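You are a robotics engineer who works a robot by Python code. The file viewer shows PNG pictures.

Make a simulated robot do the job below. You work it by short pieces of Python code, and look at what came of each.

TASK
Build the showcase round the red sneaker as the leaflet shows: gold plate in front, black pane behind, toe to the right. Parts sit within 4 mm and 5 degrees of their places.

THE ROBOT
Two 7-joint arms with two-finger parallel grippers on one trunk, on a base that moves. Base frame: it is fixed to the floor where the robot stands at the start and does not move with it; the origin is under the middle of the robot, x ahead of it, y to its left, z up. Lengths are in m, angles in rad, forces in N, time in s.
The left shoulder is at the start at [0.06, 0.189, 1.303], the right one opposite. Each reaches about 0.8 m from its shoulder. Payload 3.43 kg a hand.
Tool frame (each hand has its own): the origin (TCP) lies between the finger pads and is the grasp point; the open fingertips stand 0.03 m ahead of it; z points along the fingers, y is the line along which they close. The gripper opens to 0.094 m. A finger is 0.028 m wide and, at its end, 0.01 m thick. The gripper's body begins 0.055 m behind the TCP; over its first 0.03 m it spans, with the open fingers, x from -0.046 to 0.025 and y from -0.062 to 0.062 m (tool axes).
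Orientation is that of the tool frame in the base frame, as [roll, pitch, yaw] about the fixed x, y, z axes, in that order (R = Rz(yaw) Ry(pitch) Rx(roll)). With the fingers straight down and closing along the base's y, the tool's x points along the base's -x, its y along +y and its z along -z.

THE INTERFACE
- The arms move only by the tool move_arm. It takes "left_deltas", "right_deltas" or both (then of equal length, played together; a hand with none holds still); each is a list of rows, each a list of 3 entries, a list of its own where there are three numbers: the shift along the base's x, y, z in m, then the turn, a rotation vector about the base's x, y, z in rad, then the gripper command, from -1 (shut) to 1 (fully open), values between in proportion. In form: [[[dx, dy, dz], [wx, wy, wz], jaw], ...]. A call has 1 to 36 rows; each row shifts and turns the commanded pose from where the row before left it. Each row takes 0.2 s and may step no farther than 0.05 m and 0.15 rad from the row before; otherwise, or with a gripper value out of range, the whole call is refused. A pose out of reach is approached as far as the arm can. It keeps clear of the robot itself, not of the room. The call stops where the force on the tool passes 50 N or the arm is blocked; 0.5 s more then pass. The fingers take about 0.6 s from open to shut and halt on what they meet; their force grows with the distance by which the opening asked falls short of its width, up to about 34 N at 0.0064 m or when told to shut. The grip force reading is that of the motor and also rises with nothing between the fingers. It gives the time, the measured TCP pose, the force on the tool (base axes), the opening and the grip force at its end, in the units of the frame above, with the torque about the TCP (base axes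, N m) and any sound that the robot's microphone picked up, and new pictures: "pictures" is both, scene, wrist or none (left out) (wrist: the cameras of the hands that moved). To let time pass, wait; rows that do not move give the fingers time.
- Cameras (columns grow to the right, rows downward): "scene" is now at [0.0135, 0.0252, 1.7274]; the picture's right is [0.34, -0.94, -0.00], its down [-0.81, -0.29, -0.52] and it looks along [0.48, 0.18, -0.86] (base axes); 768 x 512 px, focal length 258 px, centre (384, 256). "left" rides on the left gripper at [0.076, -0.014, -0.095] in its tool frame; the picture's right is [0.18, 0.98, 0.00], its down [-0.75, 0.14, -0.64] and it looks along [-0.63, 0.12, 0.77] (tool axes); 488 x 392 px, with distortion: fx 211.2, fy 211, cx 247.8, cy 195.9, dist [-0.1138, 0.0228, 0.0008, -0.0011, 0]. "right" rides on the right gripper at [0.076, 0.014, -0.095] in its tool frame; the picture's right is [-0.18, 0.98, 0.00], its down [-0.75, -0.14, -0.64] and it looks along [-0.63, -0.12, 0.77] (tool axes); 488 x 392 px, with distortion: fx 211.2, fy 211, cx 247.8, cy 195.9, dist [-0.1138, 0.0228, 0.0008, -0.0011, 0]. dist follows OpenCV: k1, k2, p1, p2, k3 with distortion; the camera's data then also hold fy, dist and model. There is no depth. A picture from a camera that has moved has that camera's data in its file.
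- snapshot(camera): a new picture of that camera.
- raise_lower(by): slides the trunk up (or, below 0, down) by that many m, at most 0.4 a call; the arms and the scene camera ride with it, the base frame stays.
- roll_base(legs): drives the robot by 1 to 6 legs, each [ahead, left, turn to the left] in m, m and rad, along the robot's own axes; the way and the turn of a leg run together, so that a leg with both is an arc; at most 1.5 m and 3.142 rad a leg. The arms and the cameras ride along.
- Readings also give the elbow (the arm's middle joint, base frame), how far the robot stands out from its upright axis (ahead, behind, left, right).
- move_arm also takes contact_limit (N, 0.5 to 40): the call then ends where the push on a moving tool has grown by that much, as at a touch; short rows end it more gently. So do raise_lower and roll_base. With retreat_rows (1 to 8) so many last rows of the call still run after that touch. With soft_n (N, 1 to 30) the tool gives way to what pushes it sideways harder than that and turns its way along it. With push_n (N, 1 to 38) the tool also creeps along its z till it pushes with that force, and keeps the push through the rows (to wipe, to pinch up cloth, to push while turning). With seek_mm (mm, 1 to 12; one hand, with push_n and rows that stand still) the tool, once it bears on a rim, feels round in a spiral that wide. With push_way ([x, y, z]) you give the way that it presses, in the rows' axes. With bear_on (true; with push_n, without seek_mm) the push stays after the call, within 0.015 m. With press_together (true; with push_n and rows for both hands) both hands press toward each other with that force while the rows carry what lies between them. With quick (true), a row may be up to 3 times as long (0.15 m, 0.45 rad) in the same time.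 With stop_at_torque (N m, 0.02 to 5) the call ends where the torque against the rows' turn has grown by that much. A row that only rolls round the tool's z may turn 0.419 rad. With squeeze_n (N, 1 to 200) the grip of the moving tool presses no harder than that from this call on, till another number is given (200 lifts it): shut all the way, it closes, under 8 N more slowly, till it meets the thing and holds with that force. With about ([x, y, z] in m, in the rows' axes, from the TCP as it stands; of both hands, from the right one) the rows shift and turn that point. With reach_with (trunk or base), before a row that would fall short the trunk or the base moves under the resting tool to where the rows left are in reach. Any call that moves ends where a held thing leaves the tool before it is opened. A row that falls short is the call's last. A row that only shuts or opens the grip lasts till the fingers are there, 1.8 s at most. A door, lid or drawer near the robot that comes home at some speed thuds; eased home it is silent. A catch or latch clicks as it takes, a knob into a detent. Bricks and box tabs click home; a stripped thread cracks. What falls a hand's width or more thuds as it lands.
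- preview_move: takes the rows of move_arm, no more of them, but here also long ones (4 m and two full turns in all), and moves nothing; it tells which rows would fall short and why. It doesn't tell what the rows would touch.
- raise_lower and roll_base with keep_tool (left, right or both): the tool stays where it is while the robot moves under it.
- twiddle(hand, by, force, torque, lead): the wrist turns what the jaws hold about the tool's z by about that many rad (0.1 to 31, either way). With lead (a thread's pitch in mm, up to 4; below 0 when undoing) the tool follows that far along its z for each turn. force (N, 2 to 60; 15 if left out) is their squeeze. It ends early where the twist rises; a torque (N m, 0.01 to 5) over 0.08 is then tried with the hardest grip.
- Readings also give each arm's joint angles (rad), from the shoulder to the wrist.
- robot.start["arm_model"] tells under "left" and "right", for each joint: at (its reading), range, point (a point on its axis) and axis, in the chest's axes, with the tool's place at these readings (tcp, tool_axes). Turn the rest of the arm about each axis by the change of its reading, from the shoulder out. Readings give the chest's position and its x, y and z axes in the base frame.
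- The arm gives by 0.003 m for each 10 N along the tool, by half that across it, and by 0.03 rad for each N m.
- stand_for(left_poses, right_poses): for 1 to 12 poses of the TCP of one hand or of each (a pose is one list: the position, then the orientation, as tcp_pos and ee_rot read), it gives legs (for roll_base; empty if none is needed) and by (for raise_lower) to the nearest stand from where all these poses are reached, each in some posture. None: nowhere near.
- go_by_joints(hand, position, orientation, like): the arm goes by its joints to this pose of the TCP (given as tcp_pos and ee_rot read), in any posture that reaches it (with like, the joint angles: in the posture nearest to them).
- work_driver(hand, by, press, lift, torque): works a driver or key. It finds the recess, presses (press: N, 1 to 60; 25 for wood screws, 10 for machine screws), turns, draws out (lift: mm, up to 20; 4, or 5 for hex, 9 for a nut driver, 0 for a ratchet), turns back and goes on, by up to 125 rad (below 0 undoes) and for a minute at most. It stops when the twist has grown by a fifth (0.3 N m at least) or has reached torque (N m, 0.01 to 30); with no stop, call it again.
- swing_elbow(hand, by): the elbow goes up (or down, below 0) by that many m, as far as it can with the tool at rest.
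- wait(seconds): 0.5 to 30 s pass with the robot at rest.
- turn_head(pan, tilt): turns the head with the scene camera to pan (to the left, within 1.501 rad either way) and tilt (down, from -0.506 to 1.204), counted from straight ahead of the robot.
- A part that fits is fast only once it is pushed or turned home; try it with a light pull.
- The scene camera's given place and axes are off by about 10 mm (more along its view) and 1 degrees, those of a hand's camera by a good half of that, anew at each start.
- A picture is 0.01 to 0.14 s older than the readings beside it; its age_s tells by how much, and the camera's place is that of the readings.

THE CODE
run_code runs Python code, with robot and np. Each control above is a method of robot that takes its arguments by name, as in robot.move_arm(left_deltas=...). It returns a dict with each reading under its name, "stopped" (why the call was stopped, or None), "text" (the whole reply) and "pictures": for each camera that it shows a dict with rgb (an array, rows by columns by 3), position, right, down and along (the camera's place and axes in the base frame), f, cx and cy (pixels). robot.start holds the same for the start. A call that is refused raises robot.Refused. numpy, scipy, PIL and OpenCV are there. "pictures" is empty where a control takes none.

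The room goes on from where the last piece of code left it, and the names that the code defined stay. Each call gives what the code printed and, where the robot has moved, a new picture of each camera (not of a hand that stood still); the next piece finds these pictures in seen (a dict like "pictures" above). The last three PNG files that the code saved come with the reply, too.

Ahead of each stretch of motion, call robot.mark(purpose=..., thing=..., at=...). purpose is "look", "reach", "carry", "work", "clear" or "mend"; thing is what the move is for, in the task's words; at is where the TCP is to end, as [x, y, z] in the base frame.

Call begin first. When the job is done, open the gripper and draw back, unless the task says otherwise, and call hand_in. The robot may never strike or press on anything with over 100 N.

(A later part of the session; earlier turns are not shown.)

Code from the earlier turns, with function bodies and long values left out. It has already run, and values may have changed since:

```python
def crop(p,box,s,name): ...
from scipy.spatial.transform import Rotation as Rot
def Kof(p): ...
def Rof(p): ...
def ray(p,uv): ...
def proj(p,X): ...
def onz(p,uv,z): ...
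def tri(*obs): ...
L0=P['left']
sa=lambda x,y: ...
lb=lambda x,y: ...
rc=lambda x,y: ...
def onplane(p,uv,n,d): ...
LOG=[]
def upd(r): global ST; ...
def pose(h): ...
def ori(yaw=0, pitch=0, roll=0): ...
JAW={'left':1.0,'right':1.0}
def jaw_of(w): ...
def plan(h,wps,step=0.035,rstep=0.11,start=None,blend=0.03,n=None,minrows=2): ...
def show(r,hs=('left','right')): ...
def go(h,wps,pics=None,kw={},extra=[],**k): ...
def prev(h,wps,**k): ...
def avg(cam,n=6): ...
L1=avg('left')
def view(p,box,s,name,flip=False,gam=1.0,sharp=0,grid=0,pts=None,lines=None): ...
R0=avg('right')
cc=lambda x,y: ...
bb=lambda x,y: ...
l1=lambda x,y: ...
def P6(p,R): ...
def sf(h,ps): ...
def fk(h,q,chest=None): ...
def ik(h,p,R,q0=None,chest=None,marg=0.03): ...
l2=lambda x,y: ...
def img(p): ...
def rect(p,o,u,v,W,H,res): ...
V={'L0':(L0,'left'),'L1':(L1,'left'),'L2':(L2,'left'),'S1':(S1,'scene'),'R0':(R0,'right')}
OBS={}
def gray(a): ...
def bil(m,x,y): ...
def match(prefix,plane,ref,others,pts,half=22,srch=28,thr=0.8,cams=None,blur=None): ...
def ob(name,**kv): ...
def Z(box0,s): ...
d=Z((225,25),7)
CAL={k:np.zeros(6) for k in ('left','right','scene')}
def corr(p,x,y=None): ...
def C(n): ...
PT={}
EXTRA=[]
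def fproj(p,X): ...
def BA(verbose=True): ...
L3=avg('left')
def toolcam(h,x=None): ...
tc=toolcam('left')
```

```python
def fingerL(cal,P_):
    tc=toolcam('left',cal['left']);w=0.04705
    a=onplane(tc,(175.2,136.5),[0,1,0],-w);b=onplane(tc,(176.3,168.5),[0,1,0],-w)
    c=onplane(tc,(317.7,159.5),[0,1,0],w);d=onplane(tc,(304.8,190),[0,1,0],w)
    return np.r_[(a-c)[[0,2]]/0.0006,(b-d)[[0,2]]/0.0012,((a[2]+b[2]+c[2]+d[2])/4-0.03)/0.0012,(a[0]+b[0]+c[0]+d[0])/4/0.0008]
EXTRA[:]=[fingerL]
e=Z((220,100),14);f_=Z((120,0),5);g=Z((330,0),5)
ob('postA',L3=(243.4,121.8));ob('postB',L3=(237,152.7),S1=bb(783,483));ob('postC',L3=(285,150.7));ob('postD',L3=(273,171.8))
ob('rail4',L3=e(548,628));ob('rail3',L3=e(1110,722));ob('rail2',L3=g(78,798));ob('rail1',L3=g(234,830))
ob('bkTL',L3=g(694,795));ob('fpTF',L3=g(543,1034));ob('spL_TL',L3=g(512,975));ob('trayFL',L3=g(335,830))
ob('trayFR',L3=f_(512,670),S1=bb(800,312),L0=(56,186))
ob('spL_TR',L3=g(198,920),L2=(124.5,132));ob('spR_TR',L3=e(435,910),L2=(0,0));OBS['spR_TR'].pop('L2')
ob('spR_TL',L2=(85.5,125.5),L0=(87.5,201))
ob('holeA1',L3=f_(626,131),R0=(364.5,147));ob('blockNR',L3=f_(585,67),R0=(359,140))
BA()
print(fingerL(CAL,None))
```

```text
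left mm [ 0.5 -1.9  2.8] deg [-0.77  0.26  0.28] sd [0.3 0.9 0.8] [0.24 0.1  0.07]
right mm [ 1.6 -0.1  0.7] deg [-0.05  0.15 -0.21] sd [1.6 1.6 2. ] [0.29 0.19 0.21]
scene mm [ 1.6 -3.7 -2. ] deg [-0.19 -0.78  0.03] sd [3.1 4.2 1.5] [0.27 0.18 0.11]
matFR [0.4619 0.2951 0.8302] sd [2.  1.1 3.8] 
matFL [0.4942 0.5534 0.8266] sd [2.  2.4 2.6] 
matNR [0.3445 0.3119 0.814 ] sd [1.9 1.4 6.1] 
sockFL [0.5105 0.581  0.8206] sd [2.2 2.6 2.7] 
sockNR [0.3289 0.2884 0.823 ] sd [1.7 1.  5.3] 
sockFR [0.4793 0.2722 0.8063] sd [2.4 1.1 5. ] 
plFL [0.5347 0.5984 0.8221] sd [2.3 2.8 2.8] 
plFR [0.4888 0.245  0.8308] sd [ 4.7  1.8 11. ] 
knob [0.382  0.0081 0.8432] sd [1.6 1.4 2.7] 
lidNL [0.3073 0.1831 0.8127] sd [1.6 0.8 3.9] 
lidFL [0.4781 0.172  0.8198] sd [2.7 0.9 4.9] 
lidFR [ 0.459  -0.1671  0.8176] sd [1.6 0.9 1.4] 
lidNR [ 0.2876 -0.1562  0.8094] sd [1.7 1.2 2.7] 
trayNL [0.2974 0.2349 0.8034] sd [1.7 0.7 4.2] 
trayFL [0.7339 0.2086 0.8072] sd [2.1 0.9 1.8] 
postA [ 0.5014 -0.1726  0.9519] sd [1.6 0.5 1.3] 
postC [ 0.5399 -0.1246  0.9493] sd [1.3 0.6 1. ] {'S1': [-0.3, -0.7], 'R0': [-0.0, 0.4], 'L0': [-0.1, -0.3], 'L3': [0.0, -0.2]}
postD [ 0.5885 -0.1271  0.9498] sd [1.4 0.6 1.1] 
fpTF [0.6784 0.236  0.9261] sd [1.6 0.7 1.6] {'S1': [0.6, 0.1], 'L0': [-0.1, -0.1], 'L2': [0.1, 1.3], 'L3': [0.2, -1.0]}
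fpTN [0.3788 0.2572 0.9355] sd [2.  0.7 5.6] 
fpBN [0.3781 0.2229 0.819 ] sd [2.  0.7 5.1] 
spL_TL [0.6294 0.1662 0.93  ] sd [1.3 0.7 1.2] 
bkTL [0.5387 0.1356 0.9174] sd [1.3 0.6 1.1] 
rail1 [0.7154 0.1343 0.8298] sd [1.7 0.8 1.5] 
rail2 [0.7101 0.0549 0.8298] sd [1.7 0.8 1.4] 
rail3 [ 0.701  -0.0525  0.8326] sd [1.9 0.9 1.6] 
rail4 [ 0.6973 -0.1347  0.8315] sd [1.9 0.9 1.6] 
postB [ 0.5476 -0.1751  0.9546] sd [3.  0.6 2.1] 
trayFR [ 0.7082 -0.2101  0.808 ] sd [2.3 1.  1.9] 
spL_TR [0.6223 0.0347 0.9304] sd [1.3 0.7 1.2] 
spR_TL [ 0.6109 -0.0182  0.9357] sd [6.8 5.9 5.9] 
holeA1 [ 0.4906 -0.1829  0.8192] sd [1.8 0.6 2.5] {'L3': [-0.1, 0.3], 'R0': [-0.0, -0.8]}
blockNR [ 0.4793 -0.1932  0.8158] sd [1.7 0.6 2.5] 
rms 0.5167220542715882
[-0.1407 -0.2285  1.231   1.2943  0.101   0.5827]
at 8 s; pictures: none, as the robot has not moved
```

```python
c3=C('L3')
for z in (0.95,):
    E=onz(c3,[(233.6,113.2),(256.7,116.4),(231.3,128.3),(252.3,131)],z);print(E,np.linalg.norm(E[0]-E[1]),np.linalg.norm(E[0]-E[2]),np.degrees(np.arctan2(*(E[1]-E[0])[[0,1]])))
    print(onz(c3,[(243.4,121.8),(237,152.7),(285,150.7),(273,171.8)],z))
print('black top',onz(c3,[(258.3,109.3),(330,124.3),(468.5,158.5)],0.917))
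print('black bottom',onz(c3,[(269.5,0),(483.5,68)],0.81))
print('side R top right',onz(c3,(250.7,164.5),0.93))
print('tray yaw',np.degrees(np.arctan2(*(PT['trayFL']-PT['trayFR'])[[0,1]])),np.degrees(np.arctan2(*(PT['trayFL']-PT['trayNL'])[[1,0]])))
def box(c,w,l,z0,z1,yaw,col=(0,255,0)):
    R=Rot.from_euler('z',yaw,degrees=True).as_matrix()[:2,:2]
    q=[np.array(c[:2])+R@np.array(s)*1 for s in [(-w/2,-l/2),(w/2,-l/2),(w/2,l/2),(-w/2,l/2)]]
    L=[([np.r_[p,z] for p in q+q[:1]],col) for z in (z0,z1)]
    return L+[([np.r_[p,z0],np.r_[p,z1]],col) for p in q]
view(c3,(210,10,310,185),7,'a.png',sharp=0.5,gam=0.8,grid=10,lines=box((0.5025,-0.1726),0.02,0.02,0.818,0.95,-3.6))
view(C('R0'),(350,130,450,235),10,'b.png',sharp=0.5,gam=0.8,grid=10,lines=box((0.5025,-0.1726),0.02,0.02,0.818,0.95,-3.6))
```

```text
[[ 0.4943 -0.1817  0.95  ]
 [ 0.4945 -0.1618  0.95  ]
 [ 0.5145 -0.183   0.95  ]
 [ 0.5145 -0.1631  0.95  ]] 0.01996442939555377 0.020244592754457977 0.5895567715512096
[[ 0.5035 -0.1725  0.95  ]
 [ 0.5547 -0.1752  0.95  ]
 [ 0.5394 -0.1248  0.95  ]
 [ 0.5882 -0.1272  0.95  ]]
black top [[ 0.5192 -0.1583  0.917 ]
 [ 0.5249 -0.0774  0.917 ]
 [ 0.5382  0.1357  0.917 ]]
black bottom [[ 0.4642 -0.1596  0.81  ]
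 [ 0.482   0.1354  0.81  ]]
side R top right [ 0.6109 -0.1545  0.93  ]
tray yaw 3.510961681837424 -3.4478209524500323
at 8 s; pictures: a.png, b.png
```

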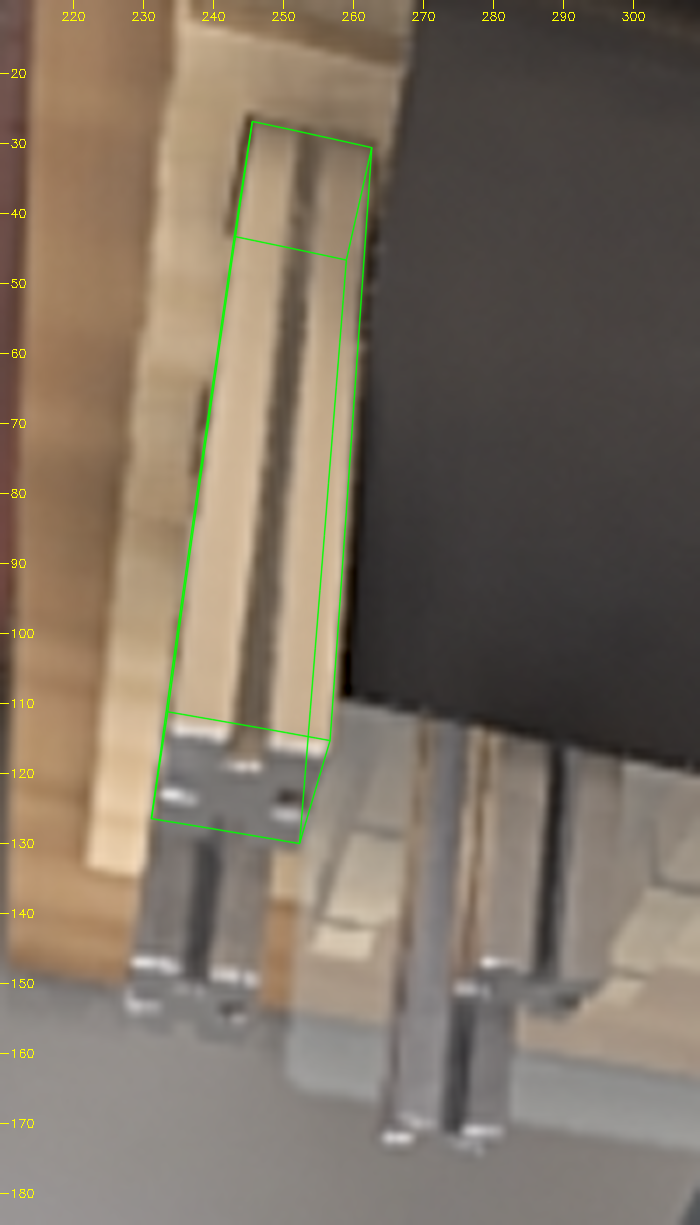

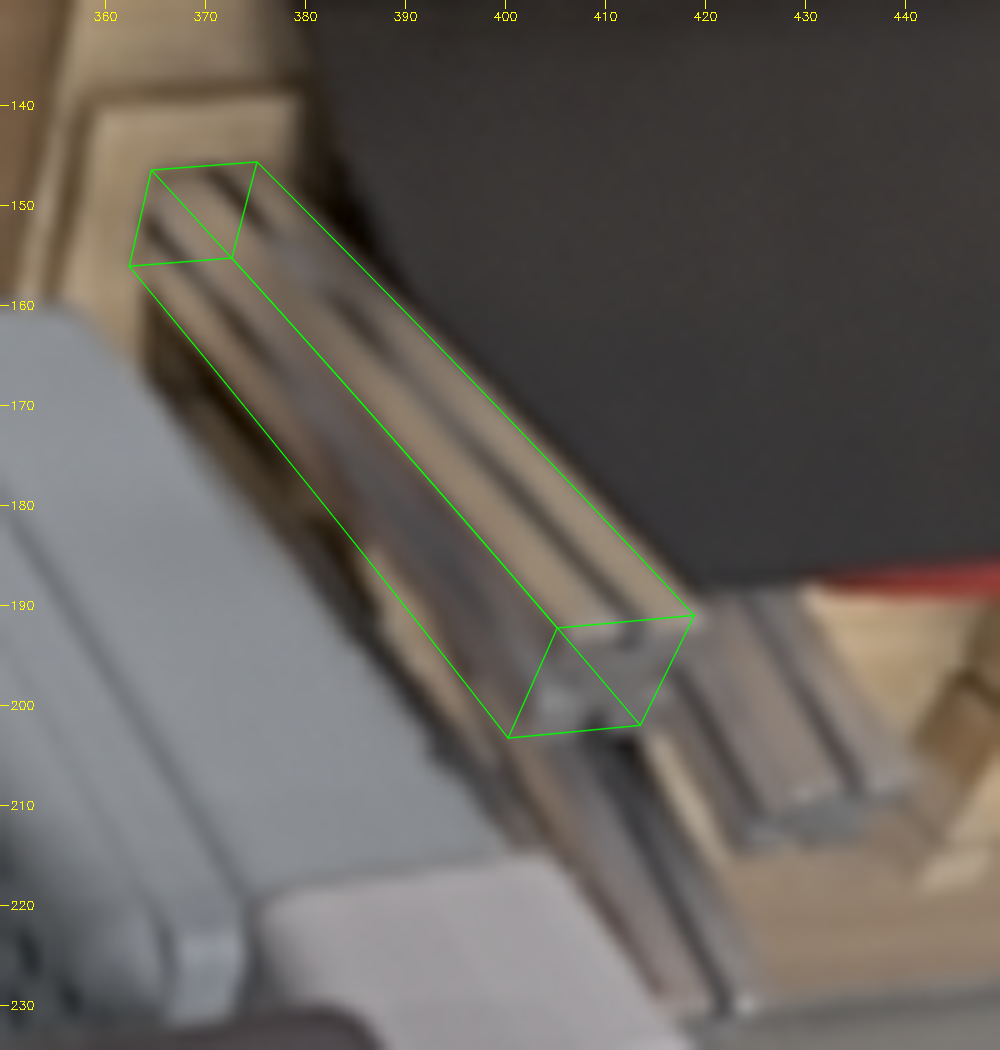

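```python
def fwd(yaw): return np.array([np.cos(np.radians(yaw)),np.sin(np.radians(yaw)),0])
def lft(yaw): return fwd(yaw+90)
TY=-3.5
pA=np.array([0.503,-0.1724,0.951])
gA=pA-0.011*fwd(TY)+[0,0,-0.004]
zt=ori(TY,28).apply([0,0,1])
robot.mark(purpose='reach',thing='first post',at=gA.tolist())
r=go('left',[(gA-0.045*zt,ori(TY,28),jaw_of(0.042)),(gA,None,None)],step=0.02)
L4=avg('left');R4=avg('right',4);V['L4']=(L4,'left')
view(C('L4'),(160,20,360,250),5,'a.png',sharp=0.5,gam=0.8,grid=10,lines=box(pA,0.02,0.02,0.818,0.951,TY))
view(R4,(330,110,488,260),7,'b.png',sharp=0.5,gam=0.8,grid=10)
print(gA)
```

```text
t 10.4 stopped None
left pos [ 0.4933 -0.1693  0.9478] rot [-179.45   27.79  176.7 ] F [0.2, 0.7, -0.4] T [0.02, -0.02, 0.02] w 0.0418 g 0.0 
   q [-0.806, 1.176, 0.33, 1.054, 2.124, -0.375, -1.47] elb [0.271, -0.0338, 1.3357]
[ 0.492  -0.1717  0.947 ]
at 10 s; pictures: scene, left, a.png, b.png
```

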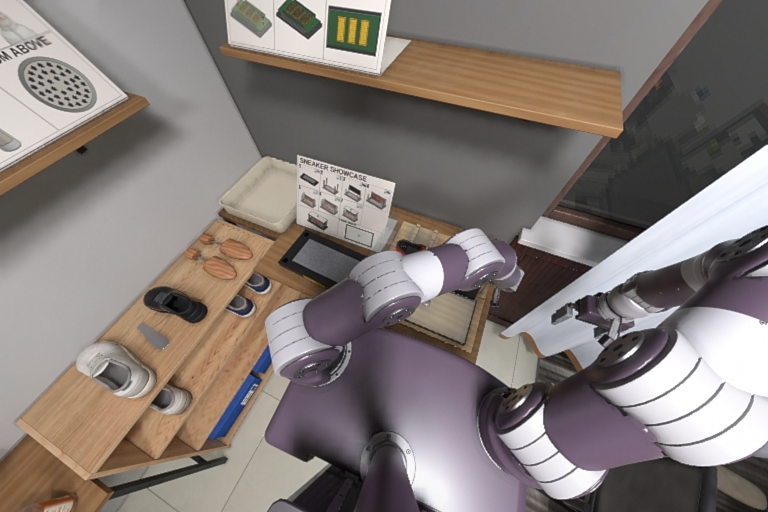

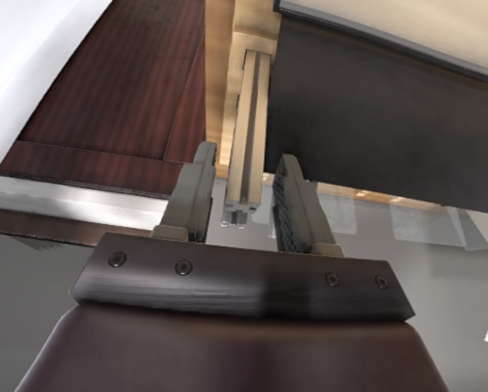

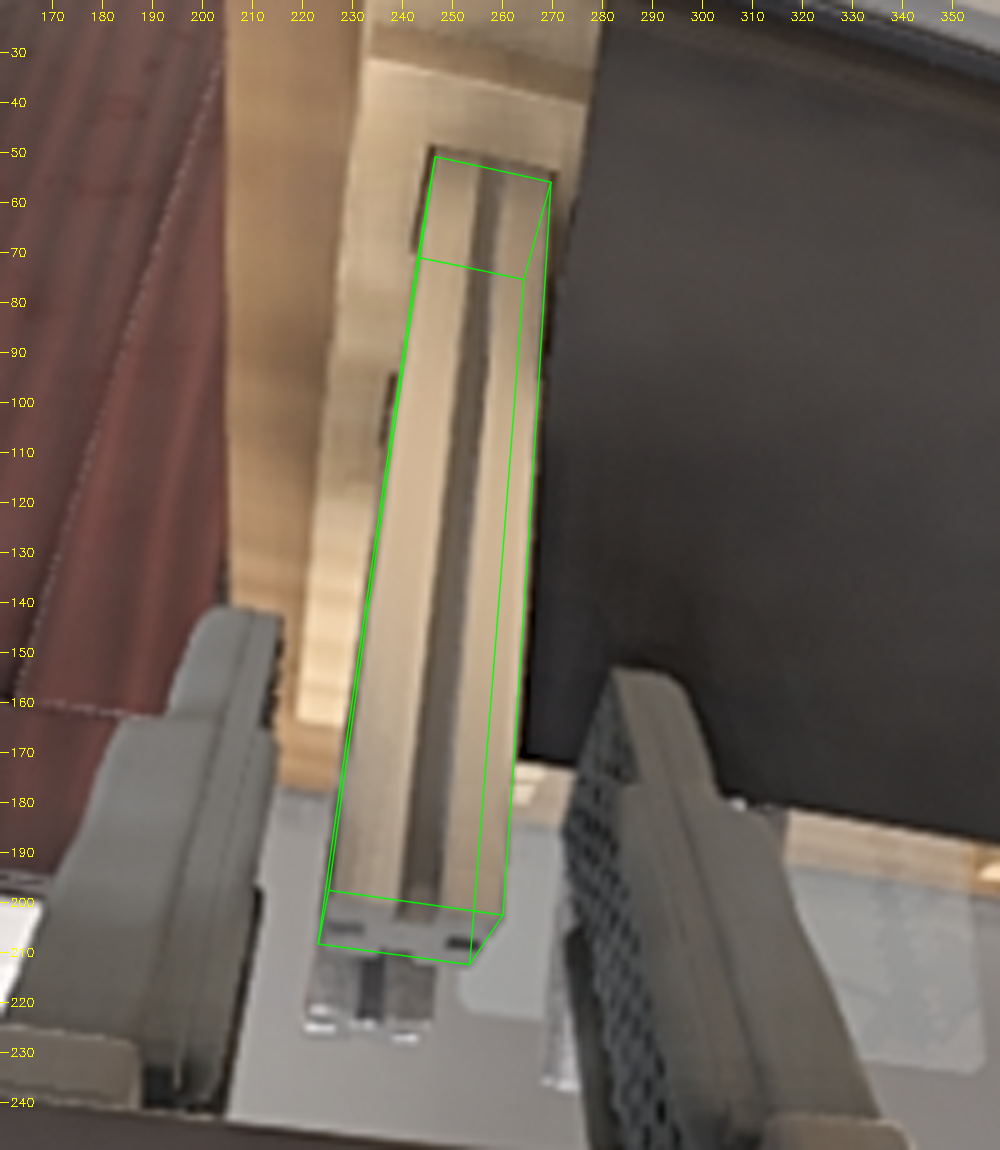

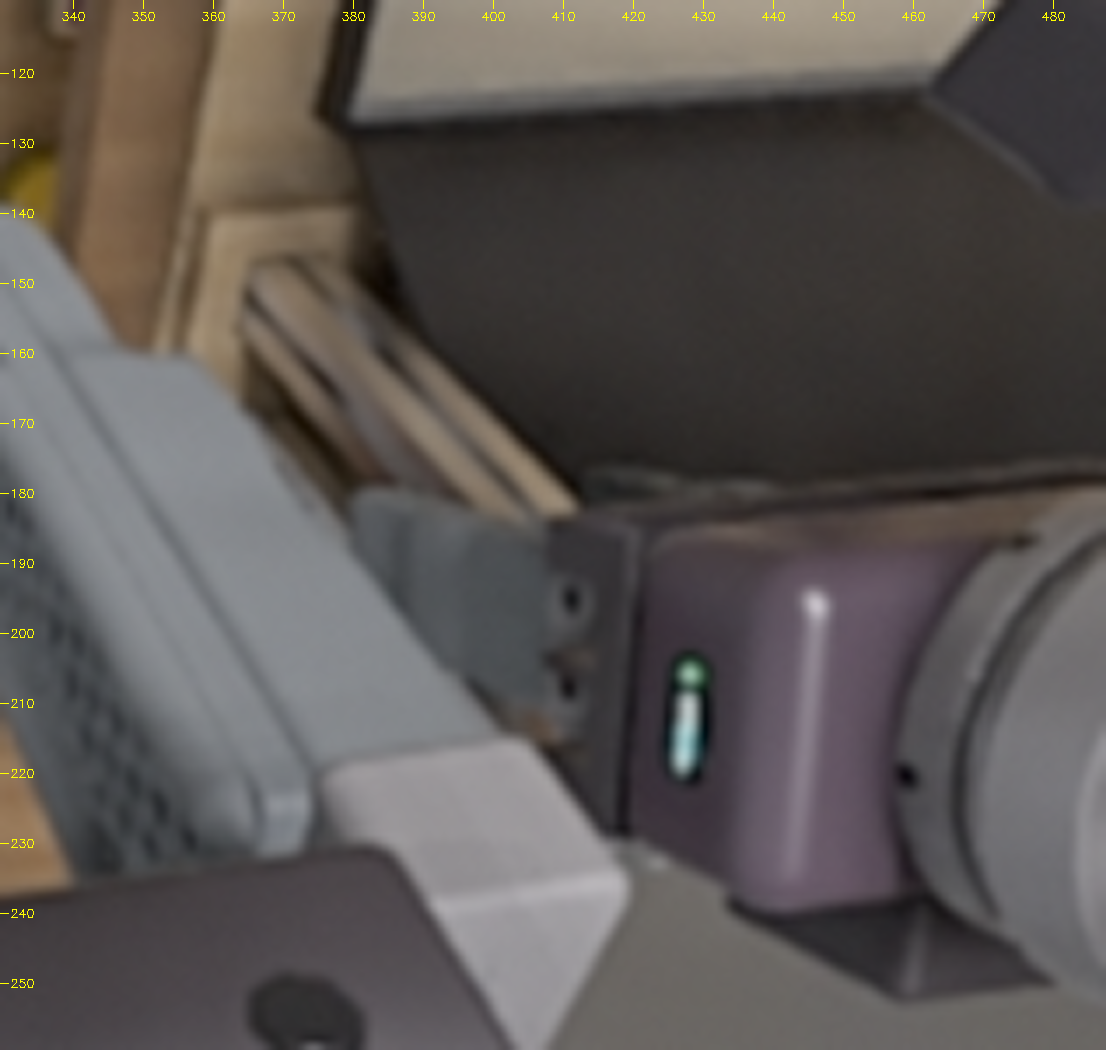

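```python
def hold(h,j,n=1): return [[[0,0,0],[0,0,0],float(j)]]*n
p0,r0=pose('left')
r=go('left',[([p0[0],gA[1]-0.0002,p0[2]],ori(TY,28),jaw_of(0.028))],n=2,extra=hold('left',-1,2))
L5=avg('left',4)
def Cn(p,h='left'): return corr(p,CAL[h])
view(Cn(L5),(160,20,360,250),5,'a.png',sharp=0.5,gam=0.8,grid=10,lines=box(pA,0.02,0.02,0.818,0.951,TY))
print(r['text'])
```

```text
t 11.9 stopped None
left pos [ 0.4931 -0.1735  0.9474] rot [-179.97   27.9   176.36] F [0.2, -0.2, -0.8] T [-0.02, 0.0, -0.02] w 0.0234 g 33.6 
   q [-0.813, 1.187, 0.319, 1.049, 2.133, -0.389, -1.478] elb [0.2703, -0.0315, 1.3356]
left_mean force [-0.26, -0.06, 0.03]
right_mean force [0.35, -0.17, 0.2]
time_s: 11.9
left_tcp_pos: [0.4931, -0.1735, 0.9474]
left_ee_rot: [-3.141, 0.487, 3.078]
left_contact_force: [0.2, -0.2, -0.8]
left_mean force: [-0.26, -0.06, 0.03]
left_torque: [-0.02, 0.0, -0.02]
left_width: 0.0234
left_grasp_force: 33.6
left_joint angles: [-0.813, 1.187, 0.319, 1.049, 2.133, -0.389, -1.478]
left_elbow: [0.2703, -0.0315, 1.3356]
right_tcp_pos: [0.3656, -0.3774, 1.0635]
right_ee_rot: [-3.141, -0.001, 3.14]
right_contact_force: [0.1, 0.7, 0.8]
right_mean force: [0.35, -0.17, 0.2]
right_torque: [-0.01, -0.01, 0.02]
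right_width: 0.0941
right_grasp_force: 0.1
right_joint angles: [0.548, 0.468, 0.48, 1.803, -0.002, 0.389, -0.546]
right_elbow: [0.2461, -0.3063, 1.5068]
left joints allow a turn about the tool's z of: [1.571, -4.887]
trunk travel left (down, up): [-0.875, 0.115]
robot x, y, heading: [0.0023, 0.0027, 0.003]
stands out: [0.52, 0.23, 0.279, 0.439]
chest position: [0.0033, -0.0027, 1.3009]
chest axes: [[1.0, 0.0, -0.0017], [0.0, 1.0, 0.0018], [0.0017, -0.0018, 1.0]]
head pan, tilt: [0.347, 1.028]
at 12 s; pictures: scene, left, a.png
```

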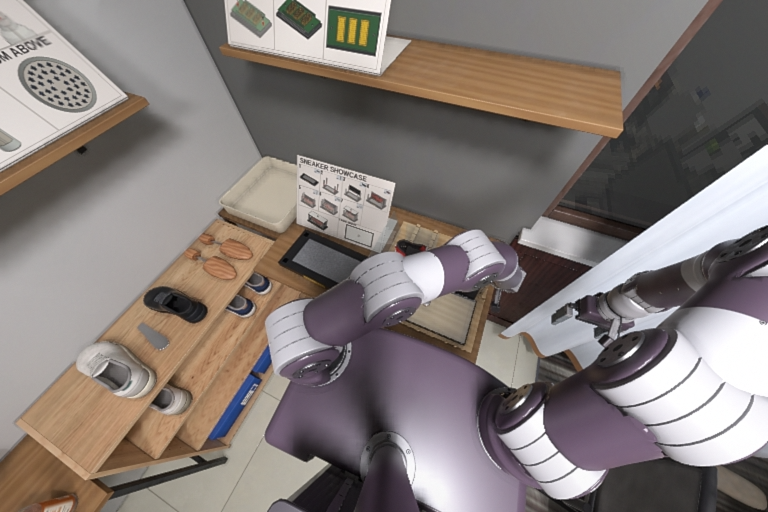

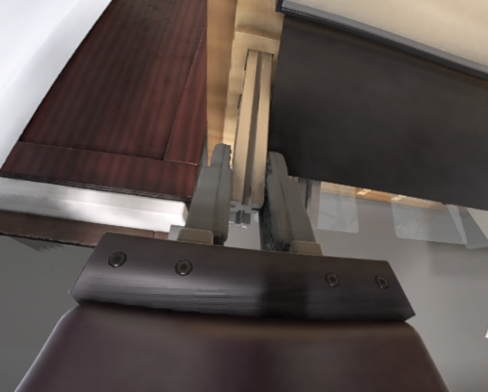

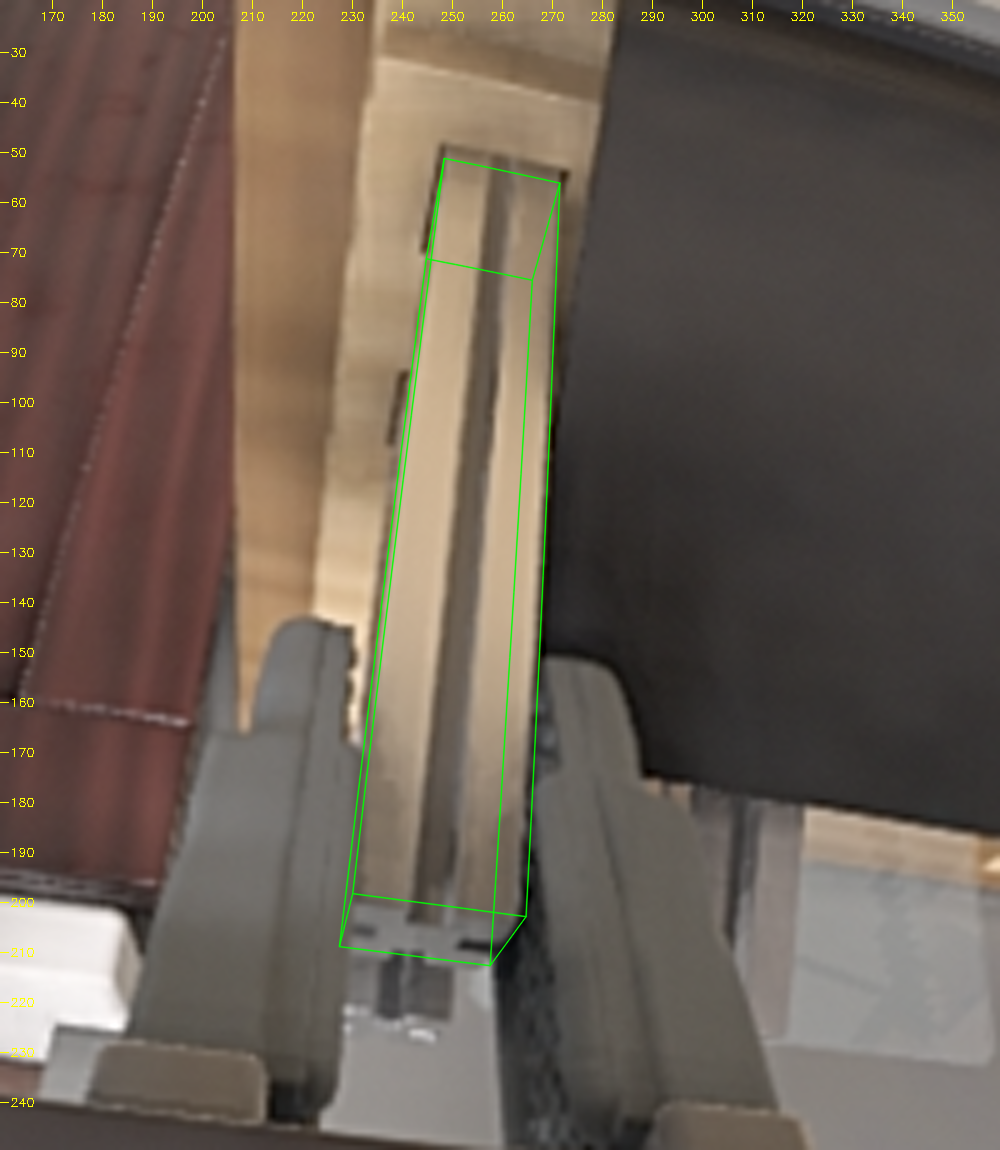

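```python
r=robot.snapshot(camera='left')
view(L5,(205,130,295,250),11,'a.png',sharp=0.5,gam=0.7,grid=5)
view(L4,(195,130,305,250),10,'b.png',sharp=0.5,gam=0.6,grid=5)
tc=toolcam('left')
for uv in [(230,144.5),(267,150.5),(231,168),(215.5,143),(281.5,153)]:
    print(uv,onplane(tc,uv,[0,0,1],0.03),onplane(tc,uv,[1,0,0],0.013))
```

```text
(230, 144.5) [ 0.0134 -0.0126  0.03  ] [ 0.013  -0.0126  0.0308]
(267, 150.5) [0.0135 0.0115 0.03  ] [0.013  0.0117 0.0309]
(231, 168) [-0.0041 -0.0096  0.03  ] [ 0.013  -0.0105  0.0042]
(215.5, 143) [ 0.0129 -0.0217  0.03  ] [ 0.013  -0.0217  0.0298]
(281.5, 153) [0.0134 0.0213 0.03  ] [0.013  0.0215 0.0308]
at 12 s; pictures: a.png, b.png
```

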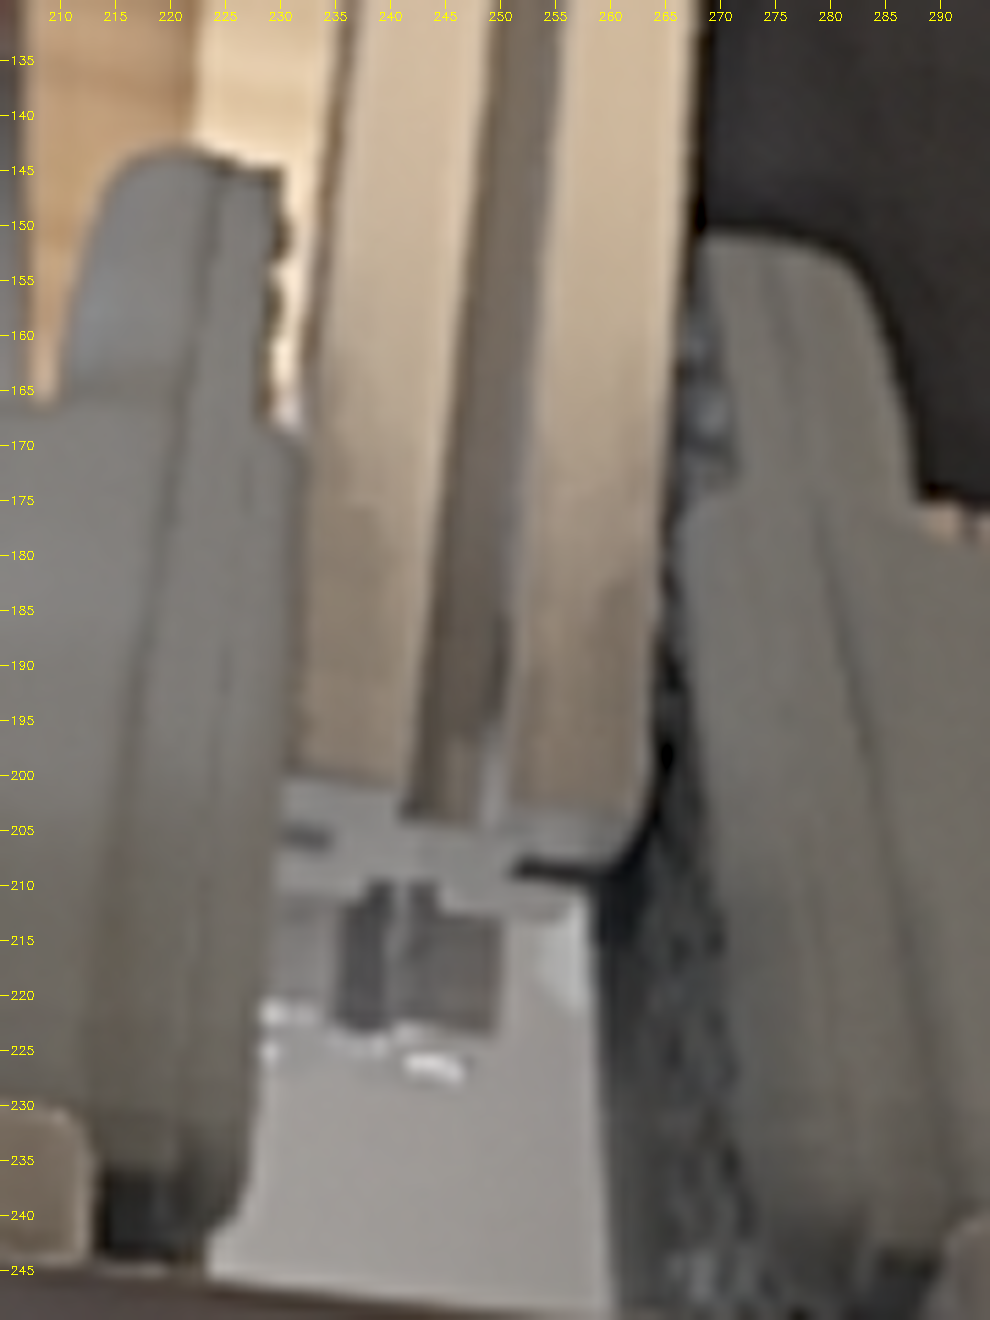

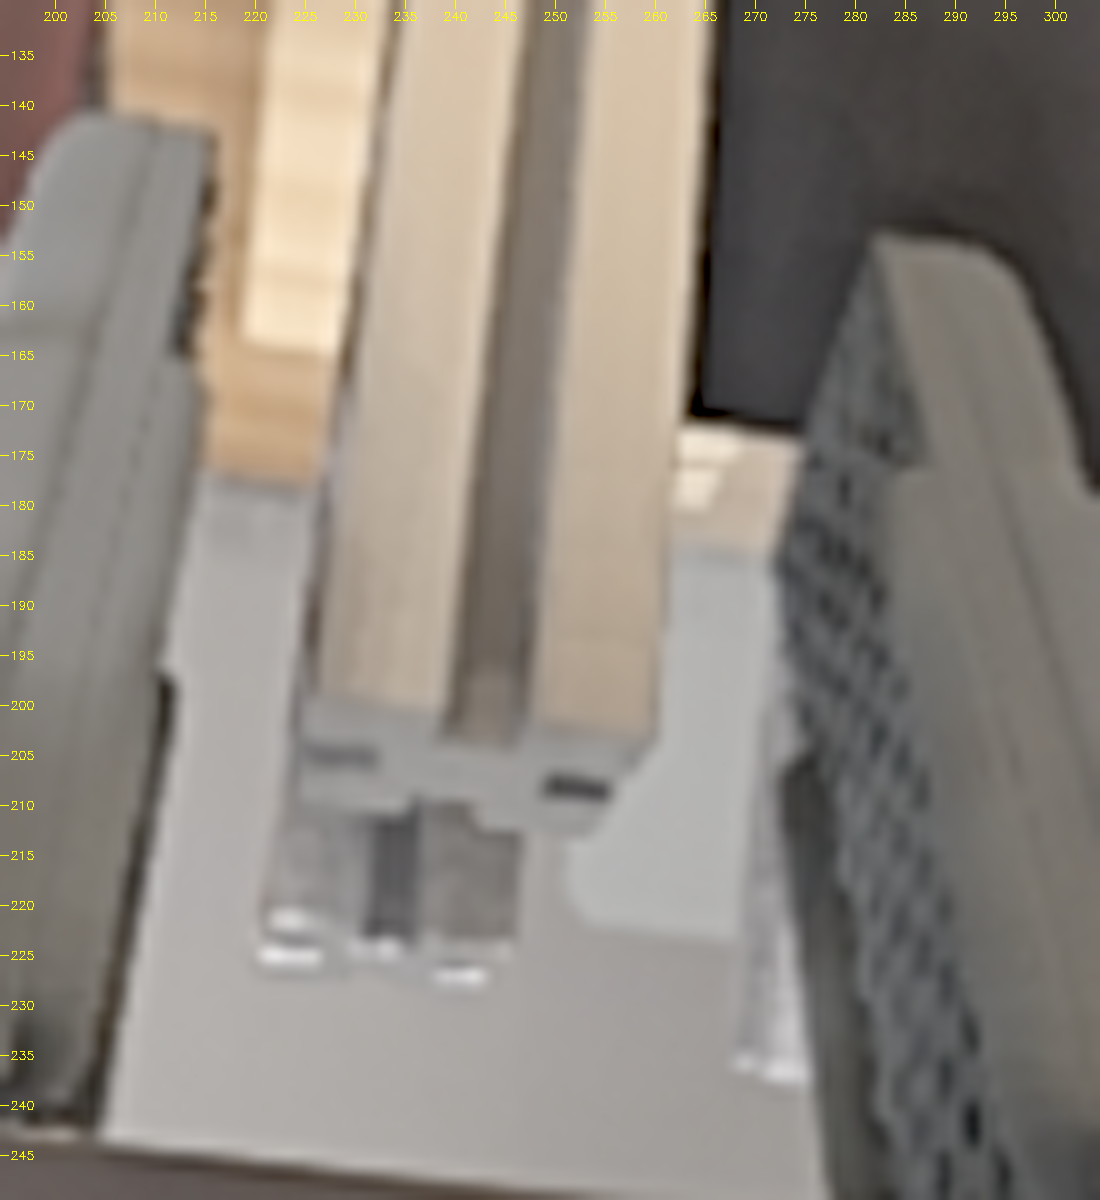

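```python
# track the commanded pose
tg=[([0.485,0.455,1.10],ori(0,41)),([0.475,0.21,1.08],ori(-2,24)),([0.465,-0.165,1.035],ori(-3.6,28)),(gA,ori(TY,28)),([0.4933,gA[1]-0.0002,0.9478],ori(TY,28))]
ms=[robot.start]+LOG
cp=np.array(ms[0]['left_tcp_pos']);cr=Rot.from_euler('xyz',ms[0]['left_ee_rot'])
for k,(tp,tr) in enumerate(tg):
    mp=np.array(ms[k]['left_tcp_pos']);mr=Rot.from_euler('xyz',ms[k]['left_ee_rot'])
    cp=cp+np.array(tp)-mp;cr=tr*mr.inv()*cr
    m2=np.array(ms[k+1]['left_tcp_pos']);r2=Rot.from_euler('xyz',ms[k+1]['left_ee_rot'])
    print('cmd-hyp',np.round((m2-cp)*1e3,1),np.round(np.degrees((r2*cr.inv()).as_rotvec()),2),'meas-hyp',np.round((m2-tp)*1e3,1),np.round(np.degrees((r2*tr.inv()).as_rotvec()),2))
gA2=pA-0.008*fwd(TY)+[0,-0.0004,0.005]
robot.mark(purpose='mend',thing='first post',at=gA2.tolist())
p0,r0=pose('left');dd=gA2-p0
rows=hold('left',jaw_of(0.030))+[[(dd/2).tolist(),[0,0,0],jaw_of(0.030)]]*2+hold('left',-1,2)
r=upd(robot.move_arm(left_deltas=rows));show(r,('left',));JAW['left']=-1
print('cmd',cp+dd,'target',gA2)
L6=avg('left',4)
view(Cn(L6),(190,20,310,250),5,'a.png',sharp=0.5,gam=0.8,grid=10,lines=box(pA,0.02,0.02,0.818,0.951,TY))
```

```text
cmd-hyp [-1.   0.6  0.6] [ 0.33 -0.14  0.08] meas-hyp [-1.   0.6  0.6] [ 0.33 -0.14  0.08]
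cmd-hyp [-0.9  0.8  0.6] [ 0.19 -0.38  0.05] meas-hyp [0.1 0.2 0. ] [-0.14 -0.23  0.07]
cmd-hyp [-1.4 -1.   0.5] [ 0.42 -0.19  0.2 ] meas-hyp [-0.5 -1.8 -0.1] [0.25 0.2  0.14]
cmd-hyp [-0.1  1.4  1.3] [-0.05  0.05  0.15] meas-hyp [1.3 2.4 0.8] [-0.47  0.24 -0.06]
cmd-hyp [-0.3 -0.1  0.9] [-0.08  0.15 -0.01] meas-hyp [-0.2 -1.6 -0.4] [-0.02  0.1  -0.16]
t 13.8 stopped None
left pos [ 0.4939 -0.1711  0.9567] rot [179.68  28.07 176.3 ] F [0.1, -0.7, 0.3] T [0.02, -0.02, -0.02] w 0.0198 g 34.5 
   q [-0.81, 1.171, 0.309, 1.066, 2.145, -0.396, -1.496] elb [0.2713, -0.0353, 1.3418]
left_mean force [0.27, 0.01, -0.16]
right_mean force [-0.06, -0.2, 0.14]
cmd [ 0.4953 -0.1722  0.9551] target [ 0.495  -0.1723  0.956 ]
at 14 s; pictures: scene, left, a.png
```

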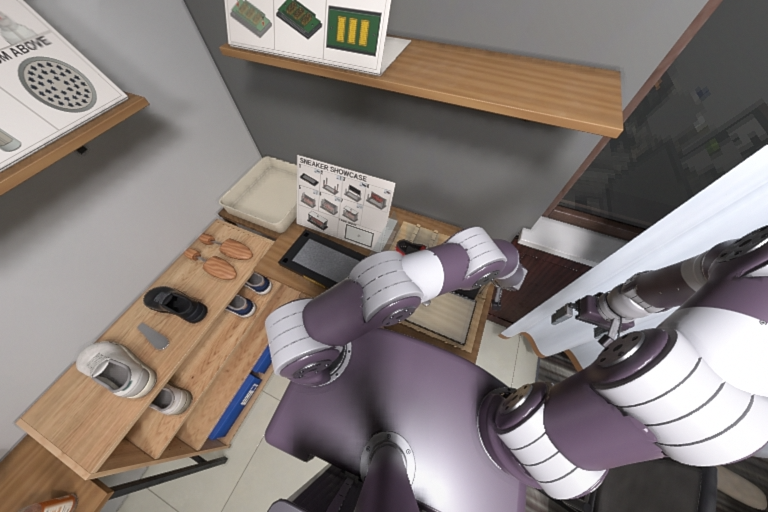

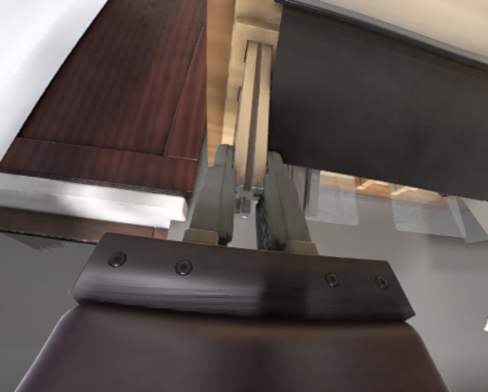

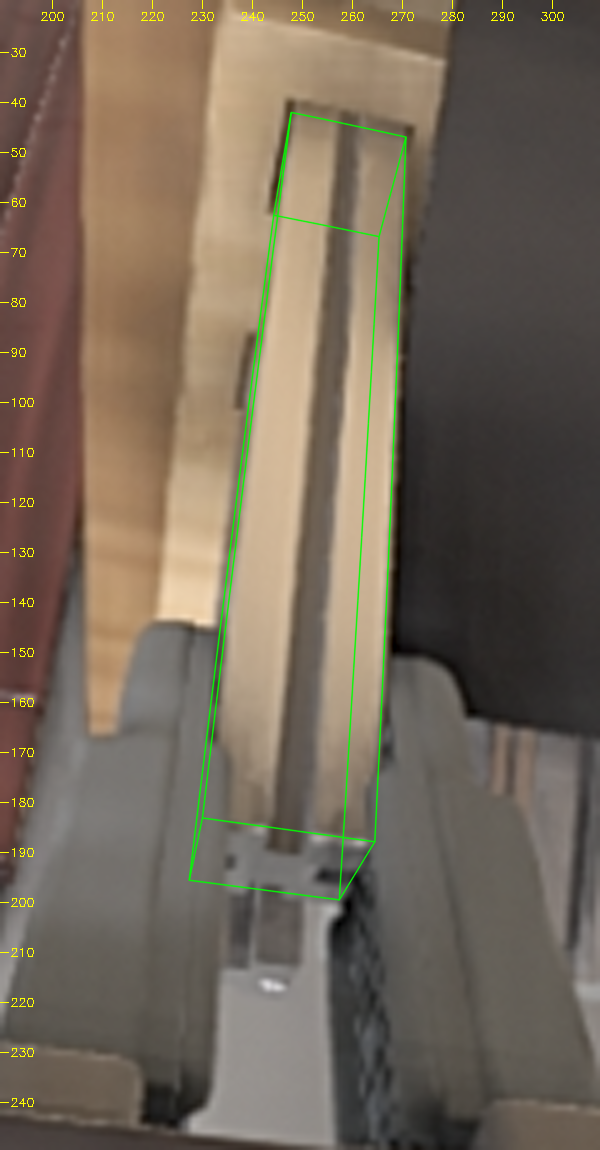

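```python
CMD={'left':(cp+dd,cr),'right':(np.array(robot.start['right_tcp_pos']),Rot.from_euler('xyz',robot.start['right_ee_rot']))}
def go(h,wps,pics=None,kw={},extra=[],rel=False,**k):
    # rel: aim from the measured pose (fine correction); else from the tracked commanded pose
    rows=plan(h,wps,start=None if rel else CMD[h],**k)+extra
    return run(h,rows,pics,kw)
def run(h,rows,pics=None,kw={}):
    a={h+'_deltas':rows};a.update(kw)
    if pics: a['pictures']=pics
    r=upd(robot.move_arm(**a));JAW[h]=rows[-1][2]
    p,R=CMD[h]
    for w in rows: p=p+np.array(w[0]);R=Rot.from_rotvec(w[1])*R
    CMD[h]=(p,R)
    if r['stopped'] or 'push_n' in kw or 'soft_n' in kw: CMD[h]=pose(h)
    show(r,(h,));return r
def prev(h,wps,**k):
    r=robot.preview_move(**{h+'_deltas':plan(h,wps,start=CMD[h],**k)});print(r['text']);return r
ob('sockNL',L0=d(1299,636))
def flat(cal,P_):
    z=np.array([P_[n][2] for n in ('sockFL','sockNR','sockFR','plFL','plFR')]);m=np.array([P_[n][2] for n in ('matFL','matFR','matNR')])
    return np.r_[(z-z.mean())/0.0005,(m-z.mean()-0.001)/0.001]
EXTRA[:]=[fingerL,flat]
BA(verbose=False)
zp=PT['sockFL'][2];print(zp)
SK={n:onz(C('L0'),OBS['sock'+n]['L0'],zp) for n in ('FL','FR','NR','NL')};print(SK)
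print(np.linalg.norm(SK['FL']-SK['FR']),np.linalg.norm(SK['NL']-SK['NR']),np.linalg.norm(SK['FL']-SK['NL']),np.linalg.norm(SK['FR']-SK['NR']))
for a_,b_ in (('FL','FR'),('NL','NR')): print(np.degrees(np.arctan2(*(SK[a_]-SK[b_])[[0,1]])))
PY=-6.7
g0=CMD['left'][0]
look1=SK['FL']+[-0.045,-0.045,0.195]
WP=[(g0+[0,-0.0005,0.025],None),(g0+[-0.008,-0.004,0.10],None),([0.46,-0.13,1.125],None),([0.45,0.33,1.125],ori(PY,28)),(look1,None)]
prev('left',WP+[(SK['FL']+[-0.009,0,0.16],None),(SK['FL']+[-0.009,0,0.125],None)],step=0.04)
```

```text
left mm [ 0.5 -2.   2.8] deg [-0.78  0.25  0.27] sd [0.3 0.9 0.8] [0.24 0.1  0.07]
right mm [ 1.7 -0.2  0.6] deg [-0.05  0.14 -0.21] sd [1.6 1.6 2. ] [0.29 0.19 0.21]
scene mm [ 1.6 -4.  -1.9] deg [-0.21 -0.77  0.04] sd [3.1 4.1 1.5] [0.26 0.18 0.1 ]
fpTF [0.6784 0.2359 0.9261] sd [1.6 0.7 1.6] {'S1': [0.7, 0.1], 'L0': [-0.1, -0.1], 'L2': [0.1, 1.3], 'L3': [0.2, -1.0]}
rms 0.5577653822869658
0.8218962892509568
{'FL': array([0.51  , 0.5801, 0.8219]), 'FR': array([0.4716, 0.2709, 0.8219]), 'NR': array([0.3289, 0.2883, 0.8219]), 'NL': array([0.3653, 0.5967, 0.8219])}
0.31159182850305683 0.3105375203182035 0.14559704027636183 0.14370576359422144
7.074820197899347
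6.726988665877617
every row is in reach
at 14 s; pictures: scene
```

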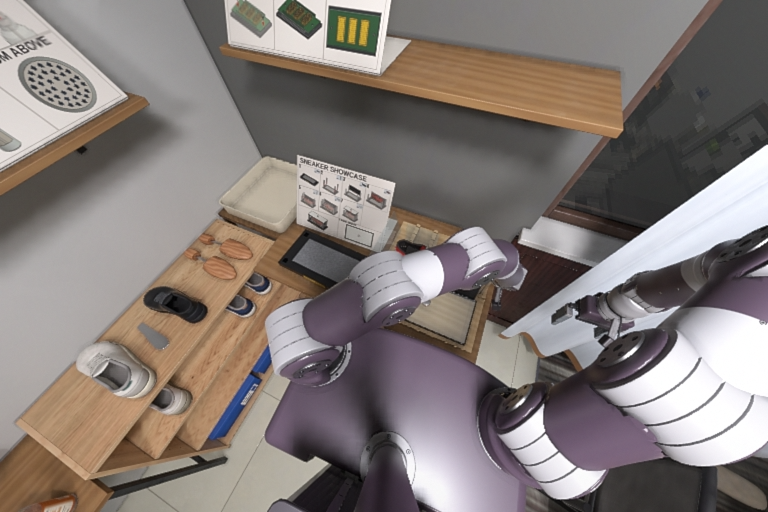

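```python
PY=-6.9
def plan2(h,segs):
    rows=[];st=CMD[h];j0=JAW[h]
    for wps,k in segs:
        rr=plan(h,wps,start=st,**k);p,R=st
        for w in rr: p=p+np.array(w[0]);R=Rot.from_rotvec(w[1])*R
        st=(p,R);JAW[h]=rr[-1][2];rows+=rr
    JAW[h]=j0;return rows
robot.mark(purpose='carry',thing='first post',at=(SK['FL']+[-0.009,0,0.13]).tolist())
rows=plan2('left',[([(g0+[0,-0.0005,0.025],None)],dict(step=0.012,n=3)),([(g0+[-0.008,-0.004,0.10],None),([0.46,-0.13,1.125],None),([0.45,0.33,1.125],ori(PY,28)),(look1,None)],dict(step=0.04))])
print(len(rows))
r=run('left',rows)
L7=avg('left');V['L7']=(L7,'left')
LN=[]
for n in SK: LN+=box(SK[n],0.021,0.021,zp,zp,PY)
view(Cn(L7),(170,0,370,210),6,'a.png',sharp=0.5,gam=0.6,grid=10,lines=LN)
```

```text
26
t 20.1 stopped None
left pos [0.4641 0.5363 1.017 ] rot [179.91  28.25 173.09] F [0.0, 0.7, -0.7] T [0.03, 0.0, 0.06] w 0.0196 g 34.3 
   q [0.864, 0.859, 0.572, 1.075, 0.908, 0.525, -1.759] elb [0.2426, 0.4043, 1.3937]
at 20 s; pictures: scene, left, a.png
```

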